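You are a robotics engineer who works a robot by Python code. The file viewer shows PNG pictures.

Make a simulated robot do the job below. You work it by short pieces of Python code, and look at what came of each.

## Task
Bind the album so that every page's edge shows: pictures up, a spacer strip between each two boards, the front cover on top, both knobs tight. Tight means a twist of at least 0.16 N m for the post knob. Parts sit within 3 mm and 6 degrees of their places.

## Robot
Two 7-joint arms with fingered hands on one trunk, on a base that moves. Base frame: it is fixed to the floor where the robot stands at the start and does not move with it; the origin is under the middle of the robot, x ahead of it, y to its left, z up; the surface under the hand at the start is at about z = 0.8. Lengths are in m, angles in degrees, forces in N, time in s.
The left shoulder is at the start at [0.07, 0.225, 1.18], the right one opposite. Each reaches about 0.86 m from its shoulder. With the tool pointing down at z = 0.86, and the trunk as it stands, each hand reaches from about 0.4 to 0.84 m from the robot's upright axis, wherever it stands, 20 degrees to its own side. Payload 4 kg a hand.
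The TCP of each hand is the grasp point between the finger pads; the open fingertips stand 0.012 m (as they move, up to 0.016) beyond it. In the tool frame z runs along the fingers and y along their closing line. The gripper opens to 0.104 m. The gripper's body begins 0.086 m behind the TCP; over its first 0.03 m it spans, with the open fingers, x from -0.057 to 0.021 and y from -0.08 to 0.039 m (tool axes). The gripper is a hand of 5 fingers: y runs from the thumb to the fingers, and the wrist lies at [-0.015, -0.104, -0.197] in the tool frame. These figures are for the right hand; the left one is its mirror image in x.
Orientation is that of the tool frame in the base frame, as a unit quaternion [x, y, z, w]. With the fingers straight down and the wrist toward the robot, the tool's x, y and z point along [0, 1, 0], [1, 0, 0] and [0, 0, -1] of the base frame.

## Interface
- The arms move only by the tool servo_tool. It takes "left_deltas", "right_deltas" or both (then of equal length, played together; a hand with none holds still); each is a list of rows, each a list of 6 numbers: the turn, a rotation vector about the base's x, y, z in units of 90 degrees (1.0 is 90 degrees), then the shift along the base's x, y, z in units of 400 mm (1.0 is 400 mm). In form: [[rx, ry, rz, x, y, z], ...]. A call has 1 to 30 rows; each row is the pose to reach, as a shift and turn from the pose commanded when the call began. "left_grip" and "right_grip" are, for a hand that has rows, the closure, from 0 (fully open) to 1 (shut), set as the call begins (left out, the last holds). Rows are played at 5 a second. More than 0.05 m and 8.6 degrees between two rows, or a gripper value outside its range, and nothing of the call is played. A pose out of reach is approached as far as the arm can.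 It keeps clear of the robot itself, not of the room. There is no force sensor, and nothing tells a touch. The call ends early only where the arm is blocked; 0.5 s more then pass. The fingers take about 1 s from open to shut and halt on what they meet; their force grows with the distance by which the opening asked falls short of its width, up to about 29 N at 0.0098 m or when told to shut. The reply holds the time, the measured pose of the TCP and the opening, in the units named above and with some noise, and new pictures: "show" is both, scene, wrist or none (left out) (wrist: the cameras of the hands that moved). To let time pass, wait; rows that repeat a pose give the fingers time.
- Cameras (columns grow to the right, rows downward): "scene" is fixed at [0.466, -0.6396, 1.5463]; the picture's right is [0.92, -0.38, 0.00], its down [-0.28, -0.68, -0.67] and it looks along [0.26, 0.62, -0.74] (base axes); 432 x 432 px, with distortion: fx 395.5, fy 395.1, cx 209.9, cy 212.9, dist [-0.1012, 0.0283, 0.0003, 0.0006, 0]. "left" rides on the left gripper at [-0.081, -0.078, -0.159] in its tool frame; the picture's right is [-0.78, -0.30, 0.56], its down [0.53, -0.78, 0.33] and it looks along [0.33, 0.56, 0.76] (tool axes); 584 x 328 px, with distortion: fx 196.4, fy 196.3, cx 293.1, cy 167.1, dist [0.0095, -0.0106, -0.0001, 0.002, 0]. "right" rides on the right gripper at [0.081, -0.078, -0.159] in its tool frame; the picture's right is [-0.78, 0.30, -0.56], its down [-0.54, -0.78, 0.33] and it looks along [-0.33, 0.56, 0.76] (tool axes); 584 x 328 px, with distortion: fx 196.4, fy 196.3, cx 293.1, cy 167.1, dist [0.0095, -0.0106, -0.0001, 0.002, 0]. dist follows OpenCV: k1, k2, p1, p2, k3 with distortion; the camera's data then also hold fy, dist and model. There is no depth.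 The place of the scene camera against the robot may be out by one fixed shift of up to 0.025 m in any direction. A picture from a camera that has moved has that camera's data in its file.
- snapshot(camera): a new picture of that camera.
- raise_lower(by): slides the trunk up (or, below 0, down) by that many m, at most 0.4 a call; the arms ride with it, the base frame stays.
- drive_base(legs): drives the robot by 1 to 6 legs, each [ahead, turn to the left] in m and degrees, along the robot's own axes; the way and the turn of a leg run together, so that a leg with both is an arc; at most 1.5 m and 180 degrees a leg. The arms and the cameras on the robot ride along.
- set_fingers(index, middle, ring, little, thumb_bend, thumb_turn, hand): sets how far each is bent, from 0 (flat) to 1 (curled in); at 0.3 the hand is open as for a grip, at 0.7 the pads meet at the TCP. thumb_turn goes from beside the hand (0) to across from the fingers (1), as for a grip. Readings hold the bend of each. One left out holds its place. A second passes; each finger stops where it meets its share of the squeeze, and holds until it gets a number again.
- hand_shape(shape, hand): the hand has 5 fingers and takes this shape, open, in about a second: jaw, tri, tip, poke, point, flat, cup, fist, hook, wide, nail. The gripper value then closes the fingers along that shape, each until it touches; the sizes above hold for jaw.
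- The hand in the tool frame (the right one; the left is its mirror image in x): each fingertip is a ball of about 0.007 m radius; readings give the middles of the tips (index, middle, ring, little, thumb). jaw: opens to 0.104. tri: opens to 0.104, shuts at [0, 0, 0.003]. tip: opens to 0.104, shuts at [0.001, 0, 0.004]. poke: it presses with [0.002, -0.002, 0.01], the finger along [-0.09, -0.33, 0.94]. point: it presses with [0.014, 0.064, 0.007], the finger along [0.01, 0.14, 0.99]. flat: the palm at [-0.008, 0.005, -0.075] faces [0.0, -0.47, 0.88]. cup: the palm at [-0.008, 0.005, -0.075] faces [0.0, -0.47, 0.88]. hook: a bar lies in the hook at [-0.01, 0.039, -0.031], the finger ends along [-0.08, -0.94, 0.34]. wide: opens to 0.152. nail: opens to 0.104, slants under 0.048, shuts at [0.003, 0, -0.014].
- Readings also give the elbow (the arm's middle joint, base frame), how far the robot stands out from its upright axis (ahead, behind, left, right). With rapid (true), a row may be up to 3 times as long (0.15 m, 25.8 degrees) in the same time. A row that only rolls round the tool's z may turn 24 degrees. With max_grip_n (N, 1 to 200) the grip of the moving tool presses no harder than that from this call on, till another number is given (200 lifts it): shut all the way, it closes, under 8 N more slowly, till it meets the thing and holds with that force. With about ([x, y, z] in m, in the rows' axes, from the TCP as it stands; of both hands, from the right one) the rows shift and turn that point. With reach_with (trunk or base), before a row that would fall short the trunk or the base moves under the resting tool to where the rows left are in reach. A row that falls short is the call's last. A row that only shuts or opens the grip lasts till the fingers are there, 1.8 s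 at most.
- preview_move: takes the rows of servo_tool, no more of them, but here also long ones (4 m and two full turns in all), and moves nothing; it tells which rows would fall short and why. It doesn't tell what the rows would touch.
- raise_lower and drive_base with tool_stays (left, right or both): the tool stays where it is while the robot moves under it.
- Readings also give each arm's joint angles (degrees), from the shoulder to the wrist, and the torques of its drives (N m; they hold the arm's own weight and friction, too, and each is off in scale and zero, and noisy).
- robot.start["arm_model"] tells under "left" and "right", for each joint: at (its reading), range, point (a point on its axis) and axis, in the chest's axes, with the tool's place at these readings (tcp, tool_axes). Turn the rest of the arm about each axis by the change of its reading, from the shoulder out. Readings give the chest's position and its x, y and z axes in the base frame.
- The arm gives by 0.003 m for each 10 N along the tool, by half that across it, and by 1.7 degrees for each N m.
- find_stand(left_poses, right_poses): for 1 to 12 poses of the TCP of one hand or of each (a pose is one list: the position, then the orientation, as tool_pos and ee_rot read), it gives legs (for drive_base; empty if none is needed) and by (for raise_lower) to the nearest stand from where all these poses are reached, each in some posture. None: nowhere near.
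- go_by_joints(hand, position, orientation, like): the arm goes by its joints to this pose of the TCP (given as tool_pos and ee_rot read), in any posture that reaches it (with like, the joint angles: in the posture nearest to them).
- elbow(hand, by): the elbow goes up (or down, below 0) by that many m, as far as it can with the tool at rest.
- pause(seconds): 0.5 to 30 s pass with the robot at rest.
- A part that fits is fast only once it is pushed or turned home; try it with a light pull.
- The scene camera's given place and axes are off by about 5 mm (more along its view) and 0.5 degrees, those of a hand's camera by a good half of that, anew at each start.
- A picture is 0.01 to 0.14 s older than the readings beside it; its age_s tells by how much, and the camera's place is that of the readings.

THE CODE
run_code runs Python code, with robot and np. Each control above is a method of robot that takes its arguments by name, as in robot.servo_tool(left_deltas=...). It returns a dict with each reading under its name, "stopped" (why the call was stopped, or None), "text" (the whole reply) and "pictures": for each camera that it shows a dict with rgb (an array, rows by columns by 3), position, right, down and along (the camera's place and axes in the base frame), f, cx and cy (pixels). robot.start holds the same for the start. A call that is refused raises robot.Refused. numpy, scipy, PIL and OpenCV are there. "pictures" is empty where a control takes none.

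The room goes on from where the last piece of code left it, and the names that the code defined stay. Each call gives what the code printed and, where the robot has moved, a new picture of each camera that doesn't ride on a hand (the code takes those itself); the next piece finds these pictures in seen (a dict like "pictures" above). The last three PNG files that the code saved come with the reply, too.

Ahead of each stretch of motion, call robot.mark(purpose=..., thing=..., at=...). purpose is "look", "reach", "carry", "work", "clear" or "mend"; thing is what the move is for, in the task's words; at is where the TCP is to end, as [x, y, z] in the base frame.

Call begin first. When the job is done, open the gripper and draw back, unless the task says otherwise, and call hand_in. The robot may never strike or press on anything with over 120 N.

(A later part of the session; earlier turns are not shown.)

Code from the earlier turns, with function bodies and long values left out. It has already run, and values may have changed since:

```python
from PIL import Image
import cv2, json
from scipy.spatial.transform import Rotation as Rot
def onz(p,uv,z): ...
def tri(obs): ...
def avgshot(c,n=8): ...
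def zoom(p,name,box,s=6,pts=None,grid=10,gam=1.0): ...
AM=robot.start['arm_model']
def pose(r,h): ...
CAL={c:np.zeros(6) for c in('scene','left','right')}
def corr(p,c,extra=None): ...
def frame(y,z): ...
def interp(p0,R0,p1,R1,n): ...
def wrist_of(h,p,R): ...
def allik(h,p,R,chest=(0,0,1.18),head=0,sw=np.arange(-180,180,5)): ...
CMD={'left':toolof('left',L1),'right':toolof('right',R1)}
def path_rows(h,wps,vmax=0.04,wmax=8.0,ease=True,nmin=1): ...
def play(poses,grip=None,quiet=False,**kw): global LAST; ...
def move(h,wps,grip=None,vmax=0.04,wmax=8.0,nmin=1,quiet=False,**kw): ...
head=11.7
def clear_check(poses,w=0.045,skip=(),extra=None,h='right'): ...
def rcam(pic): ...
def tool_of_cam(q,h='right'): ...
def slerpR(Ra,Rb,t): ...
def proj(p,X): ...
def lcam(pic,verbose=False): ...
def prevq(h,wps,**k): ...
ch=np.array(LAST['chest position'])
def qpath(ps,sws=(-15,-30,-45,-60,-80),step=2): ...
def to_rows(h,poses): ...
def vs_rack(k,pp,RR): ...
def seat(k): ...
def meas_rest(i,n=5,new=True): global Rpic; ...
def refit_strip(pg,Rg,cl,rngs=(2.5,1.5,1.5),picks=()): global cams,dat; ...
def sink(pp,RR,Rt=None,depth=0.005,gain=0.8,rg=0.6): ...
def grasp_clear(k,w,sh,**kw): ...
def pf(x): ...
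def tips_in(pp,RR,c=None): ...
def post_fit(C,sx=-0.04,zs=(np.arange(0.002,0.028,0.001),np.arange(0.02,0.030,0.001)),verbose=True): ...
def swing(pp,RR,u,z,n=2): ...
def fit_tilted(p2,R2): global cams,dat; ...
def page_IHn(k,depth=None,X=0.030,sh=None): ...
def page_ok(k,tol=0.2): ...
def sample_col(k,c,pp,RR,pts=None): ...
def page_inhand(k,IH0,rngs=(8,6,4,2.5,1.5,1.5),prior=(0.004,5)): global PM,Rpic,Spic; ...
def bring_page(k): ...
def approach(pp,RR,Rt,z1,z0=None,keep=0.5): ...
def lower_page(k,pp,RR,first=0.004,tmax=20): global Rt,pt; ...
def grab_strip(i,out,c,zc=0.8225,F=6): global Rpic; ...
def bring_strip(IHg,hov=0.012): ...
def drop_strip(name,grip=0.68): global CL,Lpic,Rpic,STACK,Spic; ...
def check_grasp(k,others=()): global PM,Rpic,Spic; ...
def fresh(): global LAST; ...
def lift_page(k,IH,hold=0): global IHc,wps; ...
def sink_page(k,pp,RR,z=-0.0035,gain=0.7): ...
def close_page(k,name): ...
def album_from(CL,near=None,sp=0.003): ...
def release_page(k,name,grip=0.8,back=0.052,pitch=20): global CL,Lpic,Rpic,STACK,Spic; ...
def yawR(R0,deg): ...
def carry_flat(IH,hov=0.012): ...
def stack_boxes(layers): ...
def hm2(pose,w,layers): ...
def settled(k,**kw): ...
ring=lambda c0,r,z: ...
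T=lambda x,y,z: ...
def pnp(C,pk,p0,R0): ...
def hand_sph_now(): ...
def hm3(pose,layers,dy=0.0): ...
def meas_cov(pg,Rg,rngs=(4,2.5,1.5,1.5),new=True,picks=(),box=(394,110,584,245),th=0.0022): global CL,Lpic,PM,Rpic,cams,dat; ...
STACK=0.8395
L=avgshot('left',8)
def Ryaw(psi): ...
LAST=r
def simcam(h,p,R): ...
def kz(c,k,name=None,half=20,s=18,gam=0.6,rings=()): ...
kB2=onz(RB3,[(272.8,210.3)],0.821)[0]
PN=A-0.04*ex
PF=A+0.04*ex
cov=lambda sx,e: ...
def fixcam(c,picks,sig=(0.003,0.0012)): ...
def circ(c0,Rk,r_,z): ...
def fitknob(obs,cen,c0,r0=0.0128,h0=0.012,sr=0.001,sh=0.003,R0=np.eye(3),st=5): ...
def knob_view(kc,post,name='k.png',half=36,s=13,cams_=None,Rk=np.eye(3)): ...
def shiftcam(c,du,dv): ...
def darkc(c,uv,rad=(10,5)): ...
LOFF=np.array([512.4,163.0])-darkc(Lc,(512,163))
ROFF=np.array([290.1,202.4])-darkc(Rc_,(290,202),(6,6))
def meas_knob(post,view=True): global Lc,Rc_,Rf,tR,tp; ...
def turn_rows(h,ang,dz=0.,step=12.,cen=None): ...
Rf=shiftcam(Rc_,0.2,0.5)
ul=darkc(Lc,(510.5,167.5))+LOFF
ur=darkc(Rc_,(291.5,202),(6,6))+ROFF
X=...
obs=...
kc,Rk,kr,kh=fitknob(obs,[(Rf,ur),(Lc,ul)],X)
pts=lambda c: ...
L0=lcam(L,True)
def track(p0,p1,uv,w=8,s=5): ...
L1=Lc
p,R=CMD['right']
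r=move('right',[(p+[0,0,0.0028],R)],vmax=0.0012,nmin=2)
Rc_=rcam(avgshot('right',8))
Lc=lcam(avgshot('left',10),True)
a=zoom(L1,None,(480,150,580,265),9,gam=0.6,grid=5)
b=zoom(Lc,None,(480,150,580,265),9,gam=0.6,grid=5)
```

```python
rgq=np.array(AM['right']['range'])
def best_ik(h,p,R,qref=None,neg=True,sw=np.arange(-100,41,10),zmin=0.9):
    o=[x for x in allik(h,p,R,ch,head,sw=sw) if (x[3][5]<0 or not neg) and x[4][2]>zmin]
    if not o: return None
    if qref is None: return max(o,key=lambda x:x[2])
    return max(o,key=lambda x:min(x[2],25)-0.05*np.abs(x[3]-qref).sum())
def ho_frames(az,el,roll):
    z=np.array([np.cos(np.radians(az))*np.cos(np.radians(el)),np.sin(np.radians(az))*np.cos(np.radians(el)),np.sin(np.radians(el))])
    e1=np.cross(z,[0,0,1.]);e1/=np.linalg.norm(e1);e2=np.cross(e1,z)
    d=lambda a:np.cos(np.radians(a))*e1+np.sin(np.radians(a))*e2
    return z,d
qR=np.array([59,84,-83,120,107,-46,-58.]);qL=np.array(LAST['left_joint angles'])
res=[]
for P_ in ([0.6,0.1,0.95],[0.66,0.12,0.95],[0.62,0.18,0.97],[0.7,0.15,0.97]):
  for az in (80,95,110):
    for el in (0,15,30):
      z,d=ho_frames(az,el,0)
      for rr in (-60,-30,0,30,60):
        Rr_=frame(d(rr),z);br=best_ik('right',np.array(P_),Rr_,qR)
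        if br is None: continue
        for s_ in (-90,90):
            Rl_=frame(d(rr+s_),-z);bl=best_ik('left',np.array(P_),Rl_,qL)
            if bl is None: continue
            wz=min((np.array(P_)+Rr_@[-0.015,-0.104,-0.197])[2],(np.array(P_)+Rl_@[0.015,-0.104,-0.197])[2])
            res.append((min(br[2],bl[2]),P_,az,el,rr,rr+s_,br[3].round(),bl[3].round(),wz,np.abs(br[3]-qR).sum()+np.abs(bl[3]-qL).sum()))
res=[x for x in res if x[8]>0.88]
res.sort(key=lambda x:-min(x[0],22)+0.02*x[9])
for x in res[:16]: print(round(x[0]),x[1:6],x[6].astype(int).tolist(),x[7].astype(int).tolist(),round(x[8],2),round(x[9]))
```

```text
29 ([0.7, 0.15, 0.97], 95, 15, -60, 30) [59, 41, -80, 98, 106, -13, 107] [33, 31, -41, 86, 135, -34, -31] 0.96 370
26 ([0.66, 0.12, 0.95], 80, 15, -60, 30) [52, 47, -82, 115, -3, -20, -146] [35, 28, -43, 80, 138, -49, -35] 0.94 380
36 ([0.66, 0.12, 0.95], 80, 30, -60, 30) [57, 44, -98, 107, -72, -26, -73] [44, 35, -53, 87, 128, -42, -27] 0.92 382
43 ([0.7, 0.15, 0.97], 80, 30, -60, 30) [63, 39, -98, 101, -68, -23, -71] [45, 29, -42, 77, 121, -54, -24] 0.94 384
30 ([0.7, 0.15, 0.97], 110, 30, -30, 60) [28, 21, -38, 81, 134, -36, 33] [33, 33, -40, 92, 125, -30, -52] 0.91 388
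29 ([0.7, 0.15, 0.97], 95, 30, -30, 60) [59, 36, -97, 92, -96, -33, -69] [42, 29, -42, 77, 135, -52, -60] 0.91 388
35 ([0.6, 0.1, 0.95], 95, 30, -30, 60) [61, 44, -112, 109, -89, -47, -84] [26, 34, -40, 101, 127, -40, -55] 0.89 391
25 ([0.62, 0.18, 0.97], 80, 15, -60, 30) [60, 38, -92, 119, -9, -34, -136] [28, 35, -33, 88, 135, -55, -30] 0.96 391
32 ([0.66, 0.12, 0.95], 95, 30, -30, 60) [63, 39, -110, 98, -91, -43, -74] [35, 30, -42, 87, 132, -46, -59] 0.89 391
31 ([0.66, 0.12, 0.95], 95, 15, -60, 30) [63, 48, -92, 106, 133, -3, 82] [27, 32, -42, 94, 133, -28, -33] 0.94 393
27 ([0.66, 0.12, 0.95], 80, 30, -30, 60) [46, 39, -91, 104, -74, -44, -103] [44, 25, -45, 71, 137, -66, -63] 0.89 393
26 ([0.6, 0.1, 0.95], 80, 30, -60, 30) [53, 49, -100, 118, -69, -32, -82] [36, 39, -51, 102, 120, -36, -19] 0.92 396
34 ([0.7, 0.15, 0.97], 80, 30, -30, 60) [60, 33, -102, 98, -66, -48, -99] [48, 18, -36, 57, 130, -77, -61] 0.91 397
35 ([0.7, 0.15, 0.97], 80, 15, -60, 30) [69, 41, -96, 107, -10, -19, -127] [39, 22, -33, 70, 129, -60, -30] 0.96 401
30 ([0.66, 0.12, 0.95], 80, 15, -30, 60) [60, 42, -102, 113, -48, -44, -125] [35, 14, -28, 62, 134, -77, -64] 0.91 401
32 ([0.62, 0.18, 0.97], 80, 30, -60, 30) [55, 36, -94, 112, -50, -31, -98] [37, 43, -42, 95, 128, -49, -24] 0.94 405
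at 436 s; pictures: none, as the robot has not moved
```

```python
def track_ik(h,wps,q0,sw0,n=10,start=None):
    P_=[start]+wps;q=np.array(q0,float);sw=sw0;tot=0;mm=99;m6=99;ms=0;Q=[]
    for (a,Ra),(b,Rb) in zip(P_[:-1],P_[1:]):
        for p_,R_ in interp(np.array(a),Ra,np.array(b),Rb,n):
            o=[x for x in allik(h,p_,R_,ch,head,sw=sw+np.array([-6,-3,0,3,6]))]
            if not o: return None
            x=min(o,key=lambda x:np.abs(x[3]-q).sum()+3*max(0,20-x[2]));d=np.abs(x[3]-q)
            if Q: ms=max(ms,d.max());tot+=d.sum()
            q=x[3];sw=x[0];mm=min(mm,x[2]);m6=min(m6,abs(q[5]));Q.append(q)
    return dict(tot=round(tot),margin=round(mm),q6=round(m6),step=round(ms),q=q.round().astype(int).tolist(),sw=sw,Q=Q)
pB=np.r_[kB2[:2],0.86];RB=Ryaw(70)
b=min(allik('right',pB,RB,ch,head),key=lambda x:np.abs(x[3]-qR).sum());print(b[0],b[3].round());qB,swB=b[3],b[0]
bl=min(allik('left',*CMD['left'],ch,head),key=lambda x:np.abs(x[3]-qL).sum());print(bl[0],bl[3].round());swL=bl[0]
out=[]
import time;t0=time.time()
for P_ in ([0.66,0.12,0.95],[0.68,0.14,0.99]):
  for az in (70,90):
    for el in (10,30):
      z,d=ho_frames(az,el,0)
      for rr in (-60,-30,0,30,60):
        Rr_=frame(d(rr),z)
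        if wrist_of('right',np.array(P_),Rr_)[2]<0.885: continue
        tr=track_ik('right',[(P_,Rr_)],qB,swB,n=12,start=(pB,RB))
        if tr is None: continue
        for s_ in (-90,90):
            Rl_=frame(d(rr+s_),-z)
            if wrist_of('left',np.array(P_),Rl_)[2]<0.9: continue
            tl=track_ik('left',[(P_,Rl_),(PF+[0,0,0.03],Ryaw(60))],qL,swL,n=8,start=CMD['left'])
            if tl is None: continue
            ang=np.degrees(Rot.from_matrix(Rr_@RB.T).magnitude())
            print(P_,az,el,rr,rr+s_,'rot %.0f'%ang,{k:v for k,v in tr.items() if k not in('Q',)},{k:v for k,v in tl.items() if k not in('Q',)},tl['Q'][7].round())
print(time.time()-t0)
```

```text
, 'sw': np.int64(-82)} [ 61.  21. -54.  70.  98. -95. 101.]
[0.66, 0.12, 0.95] 70 30 -60 30 rot 165 {'tot': 298, 'margin': 22, 'q6': 6, 'step': 13, 'q': [23, 36, -59, 111, 142, 19, 51], 'sw': np.int64(-55)} {'tot': 524, 'margin': 13, 'q6': 41, 'step': 28, 'q': [60, 2, -54, 63, 8, -102, 86], 'sw': np.int64(-46)} [ 46.  29. -50.  77. 128. -58. -31.]
[0.66, 0.12, 0.95] 70 30 -30 60 rot 151 {'tot': 436, 'margin': 19, 'q6': 6, 'step': 67, 'q': [7, 20, -43, 106, 104, 19, 44], 'sw': np.int64(-28)} {'tot': 642, 'margin': 13, 'q6': 39, 'step': 36, 'q': [55, -2, -43, 63, -3, -102, 79], 'sw': np.int64(-34)} [ 48.  17. -41.  58. 132. -82. -64.]
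[0.66, 0.12, 0.95] 90 10 -60 -150 rot 148 {'tot': 303, 'margin': 20, 'q6': 36, 'step': 21, 'q': [27, 37, -44, 111, 63, -36, 130], 'sw': np.int64(-52)} {'tot': 1111, 'margin': 2, 'q6': 46, 'step': 206, 'q': [84, 8, -101, 63, -126, 88, -71], 'sw': np.int64(-97)} [ 65.  16. -61.  52. -58. 106. -26.]
[0.66, 0.12, 0.95] 90 10 -60 30 rot 148 {'tot': 303, 'margin': 20, 'q6': 36, 'step': 21, 'q': [27, 37, -44, 111, 63, -36, 130], 'sw': np.int64(-52)} {'tot': 596, 'margin': 13, 'q6': 23, 'step': 51, 'q': [55, -2, -43, 63, -3, -102, 79], 'sw': np.int64(-34)} [ 28.  30. -42.  87. 143. -37. -40.]
[0.66, 0.12, 0.95] 90 10 -30 -120 rot 131 {'tot': 326, 'margin': 20, 'q6': 21, 'step': 27, 'q': [16, 31, -39, 111, 40, -21, 115], 'sw': np.int64(-43)} {'tot': 567, 'margin': 16, 'q6': 37, 'step': 38, 'q': [81, 8, -95, 63, 49, -91, 107], 'sw': np.int64(-91)} [ 60.  22. -53.  71. 105. -96. 140.]
[0.66, 0.12, 0.95] 90 10 0 -90 rot 116 {'tot': 195, 'margin': 20, 'q6': 8, 'step': 7, 'q': [6, 20, -30, 104, 103, -8, 15], 'sw': np.int64(-28)} {'tot': 480, 'margin': 24, 'q6': 36, 'step': 37, 'q': [81, 8, -95, 63, 49, -91, 107], 'sw': np.int64(-91)} [ 52.  27. -48.  88.  90. -84. 124.]
[0.66, 0.12, 0.95] 90 30 -60 -150 rot 156 {'tot': 285, 'margin': 22, 'q6': 14, 'step': 12, 'q': [26, 38, -52, 102, 124, -14, 74], 'sw': np.int64(-58)} {'tot': 1105, 'margin': 1, 'q6': 50, 'step': 219, 'q': [87, 7, -106, 63, -121, 85, -70], 'sw': np.int64(-103)} [ 70.  14. -62.  58. -70. 109. -10.]
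[0.66, 0.12, 0.95] 90 30 -60 30 rot 156 {'tot': 285, 'margin': 22, 'q6': 14, 'step': 12, 'q': [26, 38, -52, 102, 124, -14, 74], 'sw': np.int64(-58)} {'tot': 507, 'margin': 13, 'q6': 29, 'step': 35, 'q': [59, 1, -51, 63, 6, -102, 84], 'sw': np.int64(-43)} [ 38.  37. -49.  96. 114. -31. -14.]
[0.66, 0.12, 0.95] 90 30 -30 -120 rot 143 {'tot': 476, 'margin': 13, 'q6': 13, 'step': 108, 'q': [22, 34, -55, 101, 56, 13, 113], 'sw': np.int64(-55)} {'tot': 606, 'margin': 10, 'q6': 33, 'step': 43, 'q': [84, 8, -101, 63, 54, -88, 109], 'sw': np.int64(-97)} [  66.   18.  -58.   74.   94. -103.  153.]
[0.66, 0.12, 0.95] 90 30 -30 60 rot 143 {'tot': 476, 'margin': 13, 'q6': 13, 'step': 108, 'q': [22, 34, -55, 101, 56, 13, 113], 'sw': np.int64(-55)} {'tot': 608, 'margin': 13, 'q6': 22, 'step': 46, 'q': [57, 0, -49, 63, 3, -102, 83], 'sw': np.int64(-40)} [ 40.  31. -48.  82. 140. -50. -64.]
[0.68, 0.14, 0.99] 70 10 -60 30 rot 161 {'tot': 397, 'margin': 4, 'q6': 35, 'step': 23, 'q': [26, 26, -43, 119, 21, -51, 168], 'sw': np.int64(-40)} {'tot': 597, 'margin': 13, 'q6': 38, 'step': 35, 'q': [59, 1, -51, 63, 6, -102, 84], 'sw': np.int64(-43)} [ 45.  24. -44.  65. 144. -66. -34.]
[0.68, 0.14, 0.99] 70 10 -30 60 rot 143 {'tot': 422, 'margin': 19, 'q6': 28, 'step': 25, 'q': [15, 19, -40, 118, -9, -41, 153], 'sw': np.int64(-28)} {'tot': 747, 'margin': 13, 'q6': 33, 'step': 43, 'q': [52, -6, -36, 63, -12, -102, 74], 'sw': np.int64(-25)} [ 49.  10. -33.  42. 143. -92. -63.]
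[0.68, 0.14, 0.99] 70 10 0 -90 rot 126 {'tot': 517, 'margin': 5, 'q6': 11, 'step': 51, 'q': [13, 18, -43, 110, -54, -28, 167], 'sw': np.int64(-28)} {'tot': 452, 'margin': 18, 'q6': 38, 'step': 32, 'q': [78, 8, -89, 63, 44, -93, 104], 'sw': np.int64(-85)} [ 68.  21. -56.  64. 103. -97. 100.]
[0.68, 0.14, 0.99] 70 10 30 -60 rot 112 {'tot': 444, 'margin': 18, 'q6': 11, 'step': 70, 'q': [20, 23, -53, 100, 78, 36, 15], 'sw': np.int64(-40)} {'tot': 414, 'margin': 19, 'q6': 39, 'step': 27, 'q': [74, 8, -81, 63, 36, -96, 101], 'sw': np.int64(-76)} [ 56.  25. -44.  77.  95. -84.  80.]
[0.68, 0.14, 0.99] 70 30 -60 30 rot 165 {'tot': 499, 'margin': 16, 'q6': 8, 'step': 60, 'q': [38, 37, -69, 112, 148, 26, 55], 'sw': np.int64(-64)} {'tot': 525, 'margin': 13, 'q6': 42, 'step': 26, 'q': [60, 2, -54, 63, 8, -102, 86], 'sw': np.int64(-46)} [ 52.  29. -49.  73. 129. -62. -28.]
[0.68, 0.14, 0.99] 70 30 -30 60 rot 151 {'tot': 279, 'margin': 21, 'q6': 2, 'step': 13, 'q': [16, 21, -48, 107, 122, 25, 31], 'sw': np.int64(-34)} {'tot': 640, 'margin': 13, 'q6': 44, 'step': 31, 'q': [53, -4, -38, 63, -9, -102, 76], 'sw': np.int64(-28)} [ 51.  15. -34.  54. 128. -87. -59.]
[0.68, 0.14, 0.99] 90 10 -60 30 rot 148 {'tot': 313, 'margin': 20, 'q6': 38, 'step': 22, 'q': [37, 36, -49, 109, 63, -38, 137], 'sw': np.int64(-55)} {'tot': 586, 'margin': 12, 'q6': 24, 'step': 47, 'q': [56, -1, -46, 63, 0, -103, 81], 'sw': np.int64(-37)} [ 34.  32. -43.  87. 144. -37. -35.]
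[0.68, 0.14, 0.99] 90 10 -30 -120 rot 131 {'tot': 322, 'margin': 20, 'q6': 30, 'step': 21, 'q': [20, 26, -35, 111, 41, -30, 114], 'sw': np.int64(-37)} {'tot': 580, 'margin': 14, 'q6': 37, 'step': 38, 'q': [84, 8, -101, 63, 54, -88, 109], 'sw': np.int64(-97)} [ 67.  22. -56.  66. 110. -99. 139.]
[0.68, 0.14, 0.99] 90 10 -30 60 rot 131 {'tot': 322, 'margin': 20, 'q6': 30, 'step': 21, 'q': [20, 26, -35, 111, 41, -30, 114], 'sw': np.int64(-37)} {'tot': 689, 'margin': 13, 'q6': 23, 'step': 60, 'q': [52, -6, -36, 63, -12, -102, 74], 'sw': np.int64(-25)} [ 34.  20. -32.  71. 146. -63. -66.]
[0.68, 0.14, 0.99] 90 10 0 -90 rot 116 {'tot': 282, 'margin': 20, 'q6': 9, 'step': 24, 'q': [13, 19, -31, 105, 59, -9, 62], 'sw': np.int64(-28)} {'tot': 477, 'margin': 20, 'q6': 36, 'step': 36, 'q': [77, 8, -87, 63, 42, -94, 103], 'sw': np.int64(-82)} [ 55.  24. -41.  83.  89. -92. 124.]
[0.68, 0.14, 0.99] 90 10 0 90 rot 116 {'tot': 282, 'margin': 20, 'q6': 9, 'step': 24, 'q': [13, 19, -31, 105, 59, -9, 62], 'sw': np.int64(-28)} {'tot': 820, 'margin': 14, 'q6': 21, 'step': 62, 'q': [51, -8, -31, 63, -17, -101, 71], 'sw': np.int64(-19)} [ 43.  11. -26.  50. 142. -90. -92.]
[0.68, 0.14, 0.99] 90 10 30 -60 rot 106 {'tot': 565, 'margin': 6, 'q6': 21, 'step': 140, 'q': [20, 23, -43, 93, 25, 23, 77], 'sw': np.int64(-40)} {'tot': 447, 'margin': 22, 'q6': 36, 'step': 31, 'q': [78, 8, -89, 63, 44, -93, 104], 'sw': np.int64(-85)} [ 51.  34. -47.  96.  86. -68. 105.]
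[0.68, 0.14, 0.99] 90 10 30 120 rot 106 {'tot': 565, 'margin': 6, 'q6': 21, 'step': 140, 'q': [20, 23, -43, 93, 25, 23, 77], 'sw': np.int64(-40)} {'tot': 1011, 'margin': 2, 'q6': 18, 'step': 92, 'q': [51, -8, -31, 63, -17, -101, 71], 'sw': np.int64(-19)} [  57.    5.  -34.   26.  141. -113. -124.]
[0.68, 0.14, 0.99] 90 30 -60 -150 rot 156 {'tot': 312, 'margin': 22, 'q6': 9, 'step': 16, 'q': [38, 39, -61, 102, 119, -9, 86], 'sw': np.int64(-64)} {'tot': 1111, 'margin': 2, 'q6': 51, 'step': 214, 'q': [90, 6, -112, 63, -116, 83, -68], 'sw': np.int64(-109)} [ 80.  14. -73.  50. -59. 109. -15.]
[0.68, 0.14, 0.99] 90 30 -60 30 rot 156 {'tot': 312, 'margin': 22, 'q6': 9, 'step': 16, 'q': [38, 39, -61, 102, 119, -9, 86], 'sw': np.int64(-64)} {'tot': 487, 'margin': 13, 'q6': 33, 'step': 30, 'q': [59, 1, -51, 63, 6, -102, 84], 'sw': np.int64(-43)} [ 43.  38. -48.  94. 115. -35. -10.]
[0.68, 0.14, 0.99] 90 30 -30 -120 rot 143 {'tot': 278, 'margin': 22, 'q6': 4, 'step': 16, 'q': [19, 26, -42, 102, 117, -4, 46], 'sw': np.int64(-40)} {'tot': 609, 'margin': 7, 'q6': 33, 'step': 42, 'q': [84, 8, -101, 63, 54, -88, 109], 'sw': np.int64(-97)} [  72.   18.  -57.   68.   96. -107.  150.]
[0.68, 0.14, 0.99] 90 30 -30 60 rot 143 {'tot': 278, 'margin': 22, 'q6': 4, 'step': 16, 'q': [19, 26, -42, 102, 117, -4, 46], 'sw': np.int64(-40)} {'tot': 595, 'margin': 13, 'q6': 25, 'step': 42, 'q': [59, 1, -51, 63, 6, -102, 84], 'sw': np.int64(-43)} [ 45.  32. -47.  80. 140. -52. -59.]
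2.177064895629883
at 436 s; pictures: none, as the robot has not moved
```

```python
p,R=CMD['right']
robot.mark(purpose='clear',thing='near knob, started on its thread',at=[float(x) for x in p+[0,0,0.035]])
r=play({'right':[(p,R)]},{'right':0.56},quiet=True)
RB=Ryaw(60);hB=np.r_[kB2[:2]-0.001*RB[:2,0],0.848]
wps=[(p+[0,-0.003,0.035],R),(np.array([0.62,0.0,0.905]),Ryaw(48)),(hB+[0.004,0.015,0.028],Ryaw(59)),(hB,RB)]
print(prevq('right',wps,vmax=0.04,wmax=6))
robot.mark(purpose='mend',thing='upturned knob, to turn it over',at=[float(x) for x in np.r_[kB2[:2],0.8205]])
r=move('right',wps,vmax=0.04,wmax=6)
r=robot.hand_shape(shape='tip',hand='right');LAST=r
print(r['right_fingertips'],r['right_bend'],r['right_grip_width'])
Rc_=rcam(avgshot('right',10));Lc=lcam(avgshot('left',12),True);L2=Lc;tp,tR=tool_of_cam(Rc_);print(tp)
kz(Rc_,kB2,'k.png',half=40,s=12,gam=0.8,rings=[(0.0125,0.821),(0.0125,0.8105)])
zoom(Lc,'l.png',(390,90,584,270),7,pts=pts(Lc),gam=0.8,grid=10);
```

```text
(True, 14, 'every row is in reach')
t 440.5 stopped=None
 right p=[ 0.5604 -0.1891  0.8486] dp=[ 1.1 -0.6  0.6] dR=[ 0.22 -0.06 -0.02] w=0.0465 q=[61.5, 89.9, -91.2, 129.6, 75.5, -30.5, -8.3] elbow=[0.342, -0.5102, 1.1707]
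[[0.0008, 0.0578, 0.0026], [-0.0085, -0.0036, -0.0431], [-0.0251, -0.0077, -0.0552], [-0.0363, -0.0093, -0.0621], [0.0001, -0.0597, 0.0015]] [0.32, 0.91, 0.95, 0.96, 0.33, 0.98] 0.0921
bg 9 [ 0.03 -0.04 -0.07] [-0.38  0.2  -0.2 ] res 2.0
[ 0.5591 -0.1891  0.849 ]
at 446 s; pictures: scene, k.png, l.png
```

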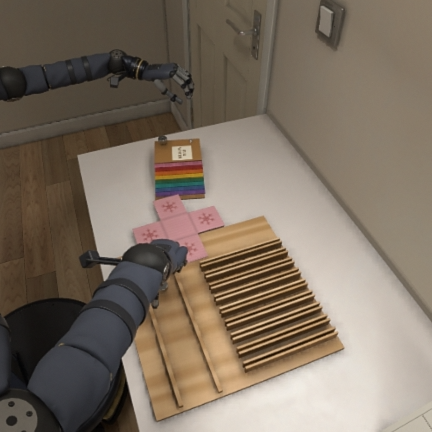

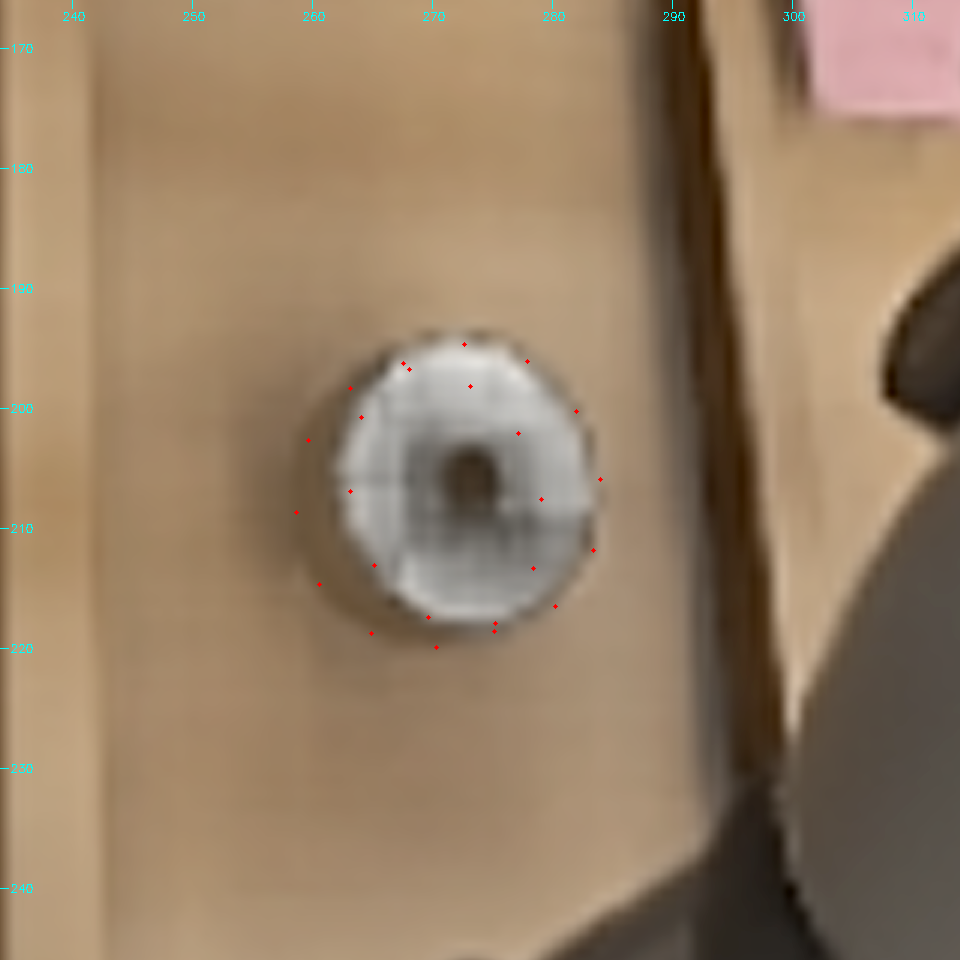

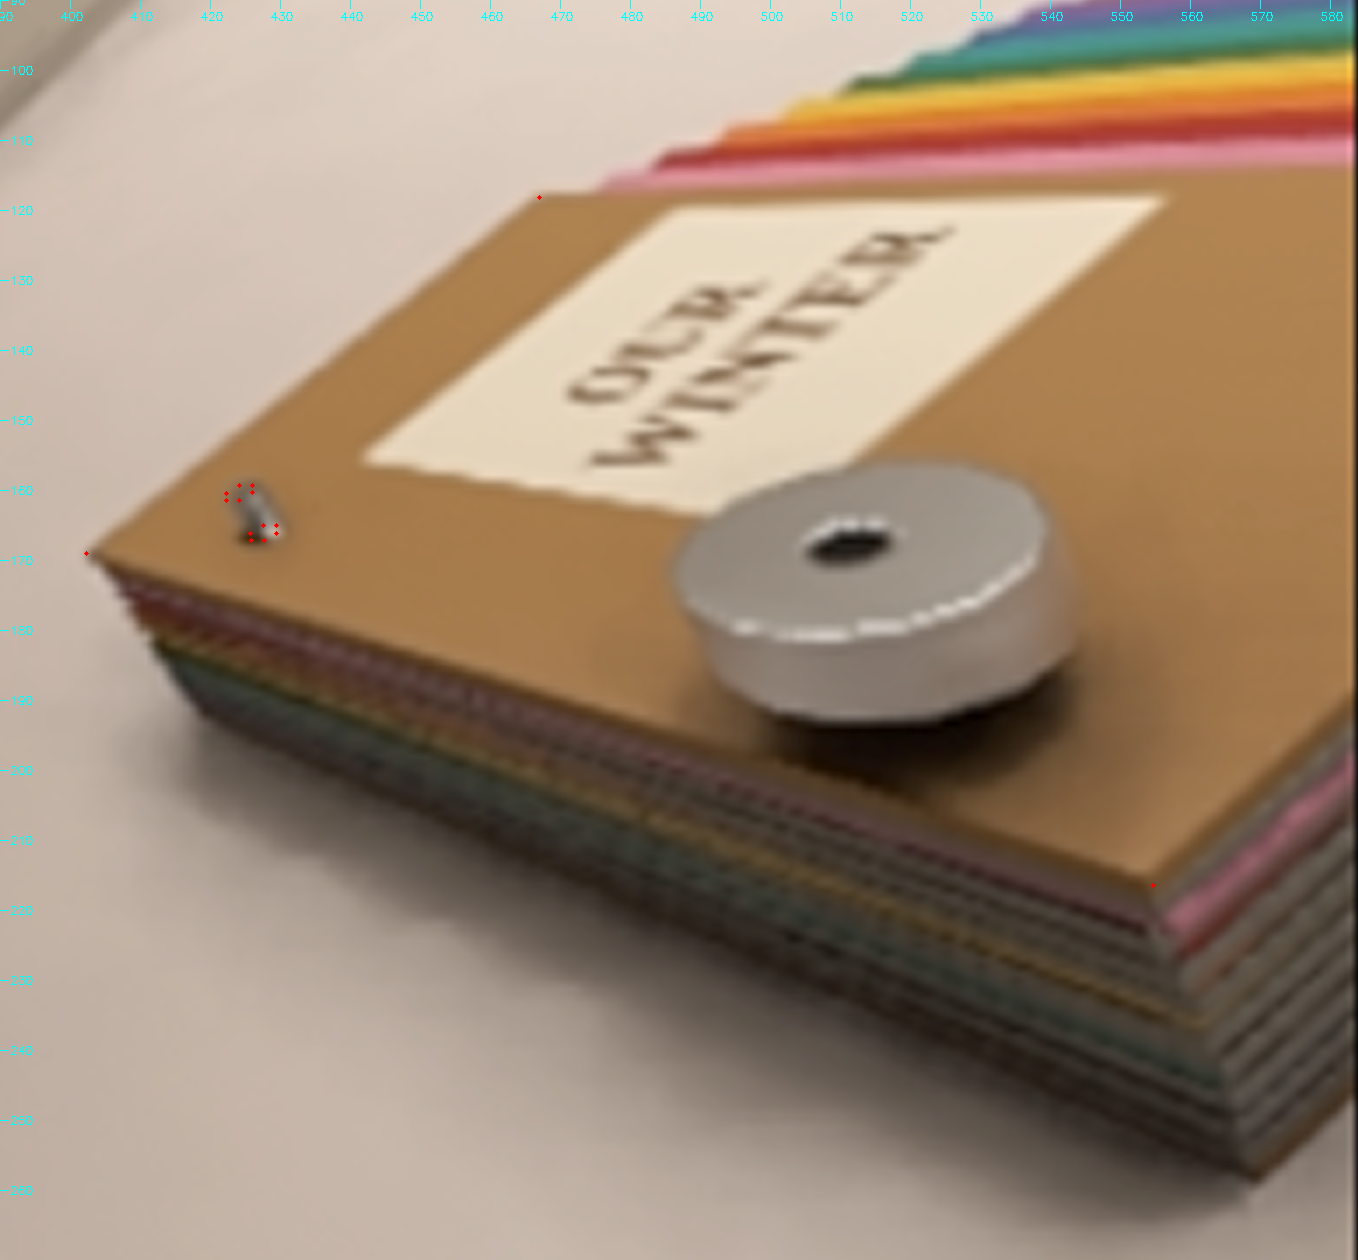

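```python
kB2=onz(Rc_,[(273.0,206.2)],0.821)[0];print(kB2)
p,R=CMD['right'];e=(tp+pose(LAST,'right')[0])/2-p;print(e*1e3)
g=np.r_[(kB2-0.0005*R[:,0]+0.0008*R[:,1]-0.6*e)[:2],0.8205]
ps=[(p+(g-p)*np.array([min(1,2*t),min(1,2*t),t]),R) for t in (0.06,0.18,0.32,0.46,0.6,0.72,0.84,0.94,1.0)]
r=play({'right':ps},{'right':0.48})
print(r['right_fingertips'],r['right_joint torques'])
Rc_=rcam(avgshot('right',8));tp,tR=tool_of_cam(Rc_);print(tp)
tips=tp+np.array(r['right_fingertips'])@tR.T
uv=proj(Rc_,kB2)[0].astype(int)
zoom(Rc_,'k.png',(uv[0]-50,uv[1]-50,uv[0]+50,uv[1]+55),10,pts=np.vstack([proj(Rc_,ring(kB2*[1,1,0],0.0125,0.821)),proj(Rc_,tips)]),gam=0.8);print(tips)
ur=darkc(Rc_,proj(Rc_,kB2)[0],(6,6));print(ur,tR.T@(onz(Rc_,[ur],0.821)[0]-tp)*1e3)
```

```text
[ 0.5574 -0.1877  0.821 ]
[ 0.3633 -0.6834  0.81  ]
t 449.8 stopped=None
 right p=[ 0.5584 -0.1863  0.8206] dp=[0.4 0.6 0.1] dR=[ 0.25  0.05 -0.02] w=0.0535 q=[58.4, 87.1, -93.2, 127.1, 69.8, -26.8, -5.4] elbow=[0.3546, -0.5069, 1.1608]
[[0.0003, 0.0348, 0.0039], [-0.0084, -0.0041, -0.0467], [-0.0251, -0.0077, -0.0552], [-0.0352, -0.0089, -0.0626], [0.001, -0.0349, 0.0034]] [5.69, 5.59, 5.83, 2.07, -0.08, 0.75, 0.11]
[ 0.5582 -0.1874  0.8201]
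[[ 0.5754 -0.1572  0.8164]
 [ 0.5634 -0.1954  0.8668]
 [ 0.5761 -0.2069  0.8752]
 [ 0.5842 -0.2131  0.8826]
 [ 0.5398 -0.2171  0.8166]]
[289.1888 203.0587] [ 0.1802 -1.1725 -0.8722]
at 450 s; pictures: scene, k.png
```

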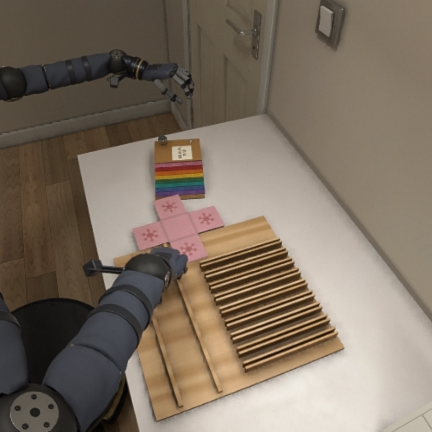

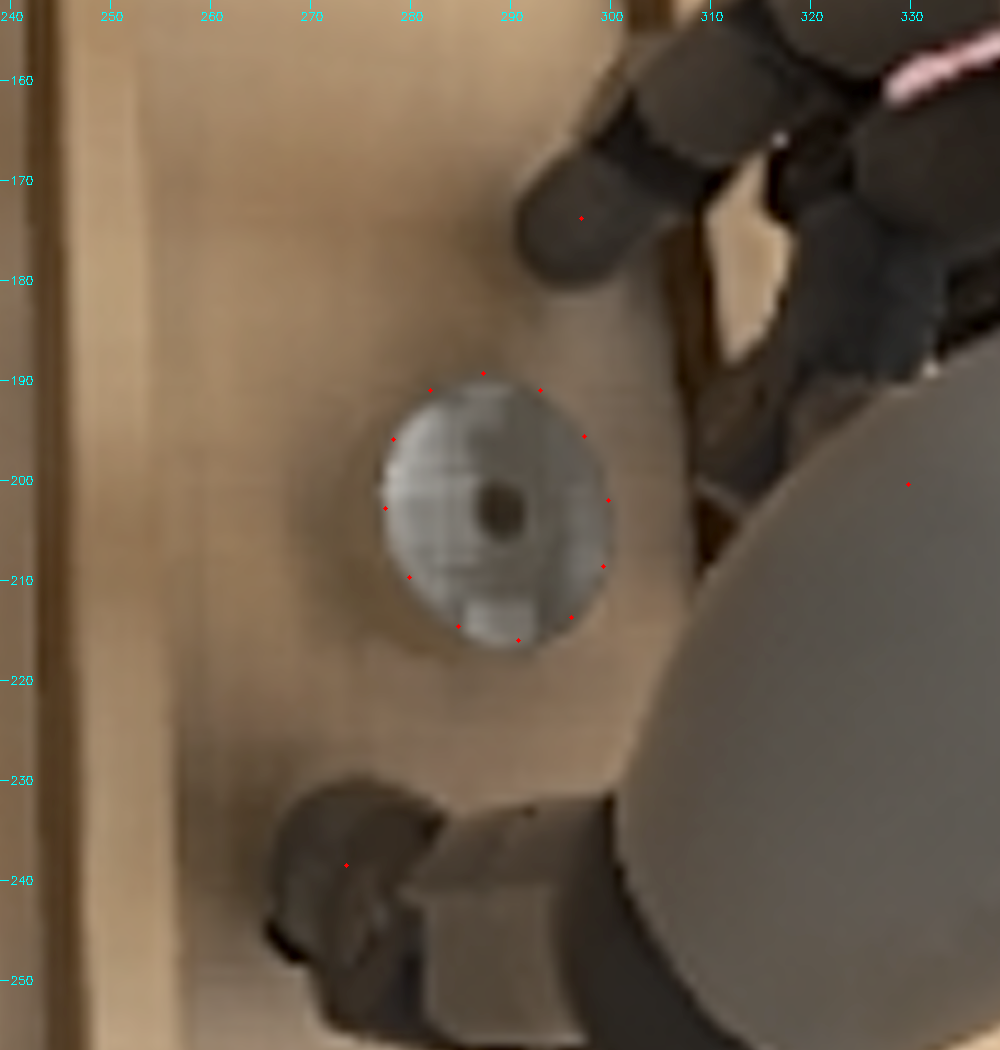

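```python
r=play({'right':[CMD['right']]},{'right':1.0},max_grip_n=7)
print(r['right_fingertips'],r['right_bend'],r['right_joint torques'])
Rc_=rcam(avgshot('right',8));tp,tR=tool_of_cam(Rc_);print(tp);RG0=Rc_
tips=tp+np.array(r['right_fingertips'])@tR.T
uv=proj(Rc_,kB2)[0].astype(int)
zoom(Rc_,'k.png',(uv[0]-35,uv[1]-35,uv[0]+35,uv[1]+40),14,pts=np.vstack([proj(Rc_,ring(kB2*[1,1,0],0.0125,0.821)),proj(Rc_,tips)]),gam=0.8);print(tips)
ur=darkc(Rc_,proj(Rc_,kB2)[0],(6,6));KINB=tR.T@(onz(Rc_,[ur],0.821)[0]-tp);print(ur,KINB*1e3)
PH=np.array([0.66,0.12,0.955]);zH,dH=ho_frames(90,12,0);RHr=frame(dH(-60),zH);RHl=frame(dH(30),-zH)
p,R=CMD['right'];Rm=frame([1,0,0.],[0,0.25,-1])
wpsR=[(p+[0,0,0.04],R),(np.array([0.64,-0.08,0.93]),Rm),(PH,RHr)]
print(prevq('right',wpsR,vmax=0.04,wmax=8))
ps=path_rows('right',wpsR,vmax=0.04,wmax=8);clear_check(ps,0.025);qpath(ps,sws=(-30,-45,-60,-80),step=3)
pl,Rl=CMD['left'];wpsL=[(pl+[-0.04,-0.03,0.05],slerpR(Rl,RHl,0.35)),(PH+zH*0.06,RHl)]
print(prevq('left',wpsL,vmax=0.03,wmax=6));clear_check(path_rows('left',wpsL),0.1,h='left')
```

```text
t 451.9 stopped=None
 right p=[ 0.5584 -0.1864  0.8206] dp=[0.4 0.5 0.1] dR=[ 0.14  0.08 -0.02] w=0.0195 q=[58.4, 87.1, -93.2, 127.1, 69.8, -26.8, -5.4] elbow=[0.3546, -0.5069, 1.1608]
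[[0.0006, 0.0147, 0.004], [-0.0096, -0.0035, -0.0506], [-0.0252, -0.0072, -0.0586], [-0.0364, -0.0082, -0.0648], [-0.0001, -0.0196, 0.0032]] [0.63, 0.95, 0.98, 0.99, 0.61, 1.0] [6.05, 5.22, 6.21, 2.31, -0.1, 0.66, 0.03]
[ 0.5582 -0.1876  0.8202]
[[ 0.565  -0.1746  0.8162]
 [ 0.5647 -0.1957  0.8707]
 [ 0.5763 -0.2067  0.8787]
 [ 0.5855 -0.2132  0.8849]
 [ 0.5484 -0.2046  0.8169]]
[289.2409 203.0359] [ 0.1265 -1.1151 -0.8522]
(True, 23, 'every row is in reach')
clear {'strips': (0.005, 0), 'table': (0.027, 0), 'card2': (0.036, 0)}
1 -30: [-10, 25, 19, 129, 58, -95, -37] | -45: [-15, 37, 14, 129, 63, -83, -31] | -60: [-18, 50, 10, 129, 68, -70, -25] | -80: [-22, 67, 3, 129, 72, -53, -17]
4 -30: [-3, 28, 12, 134, 49, -93, -7] | -45: [-6, 41, 6, 134, 54, -82, 2] | -60: [-7, 54, 0, 134, 57, -70, 10] | -80: [-2, 72, -13, 134, 58, -54, 21]
7 -30: [7, 29, -2, 135, 34, -95, 25] | -45: [8, 42, -9, 135, 39, -86, 36] | -60: [13, 55, -19, 135, 42, -77, 47] | -80: [35, 70, -48, 135, 44, -64, 61]
10 -30: [18, 27, -13, 132, 27, -102, 52] | -45: [23, 40, -22, 132, 34, -95, 64] | -60: [32, 51, -36, 132, 40, -86, 75] | -80: [58, 63, -67, 132, 44, -73, 90]
13 -30: [21, 27, -13, 125, 41, -97, 71] | -45: [26, 39, -23, 125, 47, -87, 81] | -60: [35, 50, -37, 125, 52, -77, 89] | -80: [59, 61, -68, 125, 56, -62, 101]
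16 -30: [20, 26, -14, 120, 51, -86, 87] | -45: [25, 38, -25, 120, 56, -76, 95] | -60: [34, 49, -39, 120, 60, -64, 102] | -80: [57, 59, -69, 120, 64, -48, 112]
19 -30: [18, 25, -17, 115, 58, -72, 100] | -45: [23, 36, -29, 115, 62, -61, 108] | -60: [33, 46, -43, 115, 66, -49, 115] | -80: [55, 55, -72, 115, 68, -33, 125]
22 -30: [16, 23, -23, 111, 62, -54, 114] | -45: [22, 33, -35, 111, 65, -43, 121] | -60: [33, 42, -51, 111, 66, -31, 130] | -80: [53, 49, -77, 111, 58, -16, 150]
23 -30: [15, 22, -24, 111, 62, -51, 116] | -45: [22, 33, -37, 111, 65, -40, 124] | -60: [33, 41, -52, 111, 65, -28, 134] | -80: [53, 48, -79, 111, 52, -14, 159]
(True, 12, 'every row is in reach')
clear {}
at 452 s; pictures: scene, k.png
```

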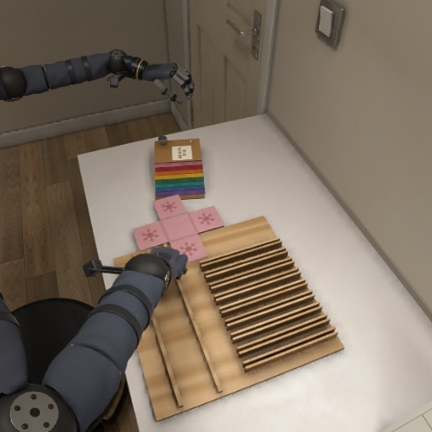

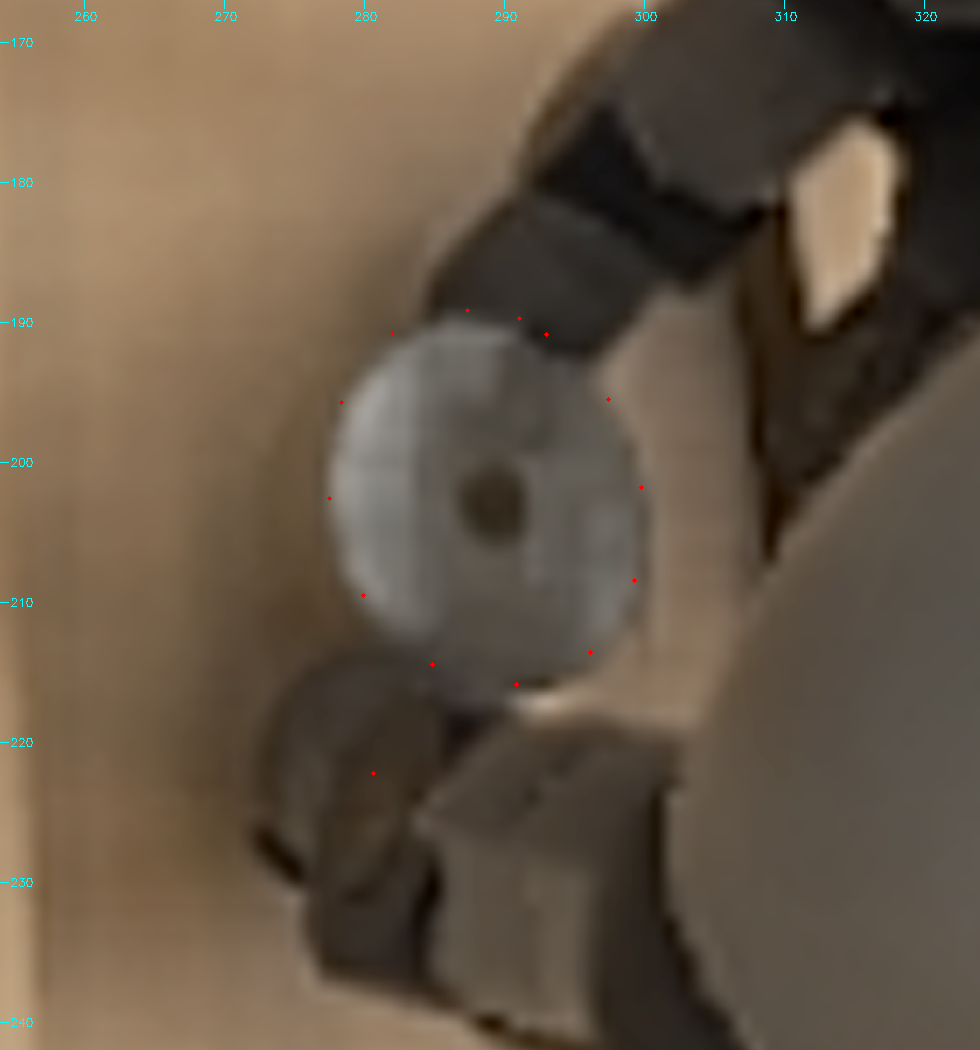

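```python
ul=darkc(L2,(511,168))+LOFF;KN=onz(L2,[ul],0.8579)[0];print('near knob top',KN,(KN-PN)*1e3)
q,cc=track(L0,L2,(426,163),w=7);dF=(onz(L2,[q],0.8436)-onz(L0,[(426,163)],0.8436))[0];print('far post shift',dF*1e3,cc)
psR=[(p+[0,0,0.004],R)]+path_rows('right',wpsR,vmax=0.04,wmax=8)
psL=[CMD['left']]*6+path_rows('left',wpsL,vmax=0.03,wmax=6,nmin=len(psR)-6)
print(len(psR),len(psL),robot.preview_move(right_deltas=to_rows('right',psR),left_deltas=to_rows('left',psL))['text'][:160])
robot.mark(purpose='mend',thing='upturned knob: pass it to the left hand to turn it over',at=[float(x) for x in PH])
r=play({'right':psR,'left':psL},{'right':1.0,'left':0.3},max_grip_n=12)
r=robot.hand_shape(shape='tri',hand='left');LAST=r
print(r['left_fingertips'],r['right_fingertips'])
lc=lambda pic:corr(pic,CAL['left'])
Rc_=rcam(avgshot('right',10));Lc=lc(avgshot('left',10));tp,tR=tool_of_cam(Rc_);lp,lR=tool_of_cam(Lc,'left')
print(tp,lp,CMD['left'][0])
Rk=tR@np.diag([1,-1,-1.]);kbore=tp+tR@KINB;ktop=kbore+tR[:,2]*0.0105
def hv(name='k.png',half=50,s=9):
    out=[]
    for c in (Rc_,Lc):
        uv=proj(c,ktop)[0].astype(int)
        P_=np.vstack([proj(c,circ(kbore,Rk,0.0125,0)[::30]),proj(c,circ(ktop,Rk,0.0125,0)[::30]),proj(c,[ktop,kbore])])
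        out.append(zoom(c,None,(uv[0]-half,uv[1]-half,uv[0]+half,uv[1]+half),s,pts=P_,gam=0.7,grid=10))
    Image.fromarray(np.hstack(out)).save(name)
hv()
Image.fromarray(np.vstack([zoom(Lc,None,(0,0,584,328),2,grid=50),zoom(Rc_,None,(0,0,584,328),2,grid=50)])).save('h.png')
```

```text
near knob top [0.7031 0.2503 0.8579] [-0.0383 -0.5981 10.2781]
far post shift [-0.287 -0.924  0.   ] 0.817756098173909
24 24 every row is in reach
left fingertips at the last pose, as now bent (base frame): [[0.673, 0.173, 0.98], [0.682, 0.176, 0.966], [0.691, 0.183, 0.954], [0.7, 0.1
t 457.2 stopped=None
 right p=[0.6591 0.1198 0.9561] dp=[-0.9 -0.2  1.1] dR=[-0.07 -0.32 -0.03] w=0.0187 q=[42.0, 45.6, -64.6, 111.3, 60.5, -20.8, 144.0] elbow=[0.4699, -0.3747, 1.0066]
 left p=[0.6611 0.1799 0.9674] dp=[ 1.1  1.2 -0.1] dR=[ 0.18 -0.01 -0.01] w=0.0727 q=[28.4, 34.4, -35.6, 86.7, 140.2, -43.4, -34.5] elbow=[0.2749, 0.4513, 0.9409]
[[-0.0091, 0.0576, 0.0026], [0.0091, 0.0585, 0.0037], [0.0252, -0.0071, -0.0517], [0.037, -0.0085, -0.056], [0.0, -0.0593, 0.0021]] [[-0.0005, 0.0152, 0.0039], [-0.0083, -0.0017, -0.0594], [-0.0257, -0.004, -0.066], [-0.0374, -0.0059, -0.0696], [-0.0001, -0.0196, 0.0032]]
[0.6579 0.1205 0.9559] [0.6626 0.1793 0.9671] [0.66   0.1787 0.9675]
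at 462 s; pictures: scene, k.png, h.png
```

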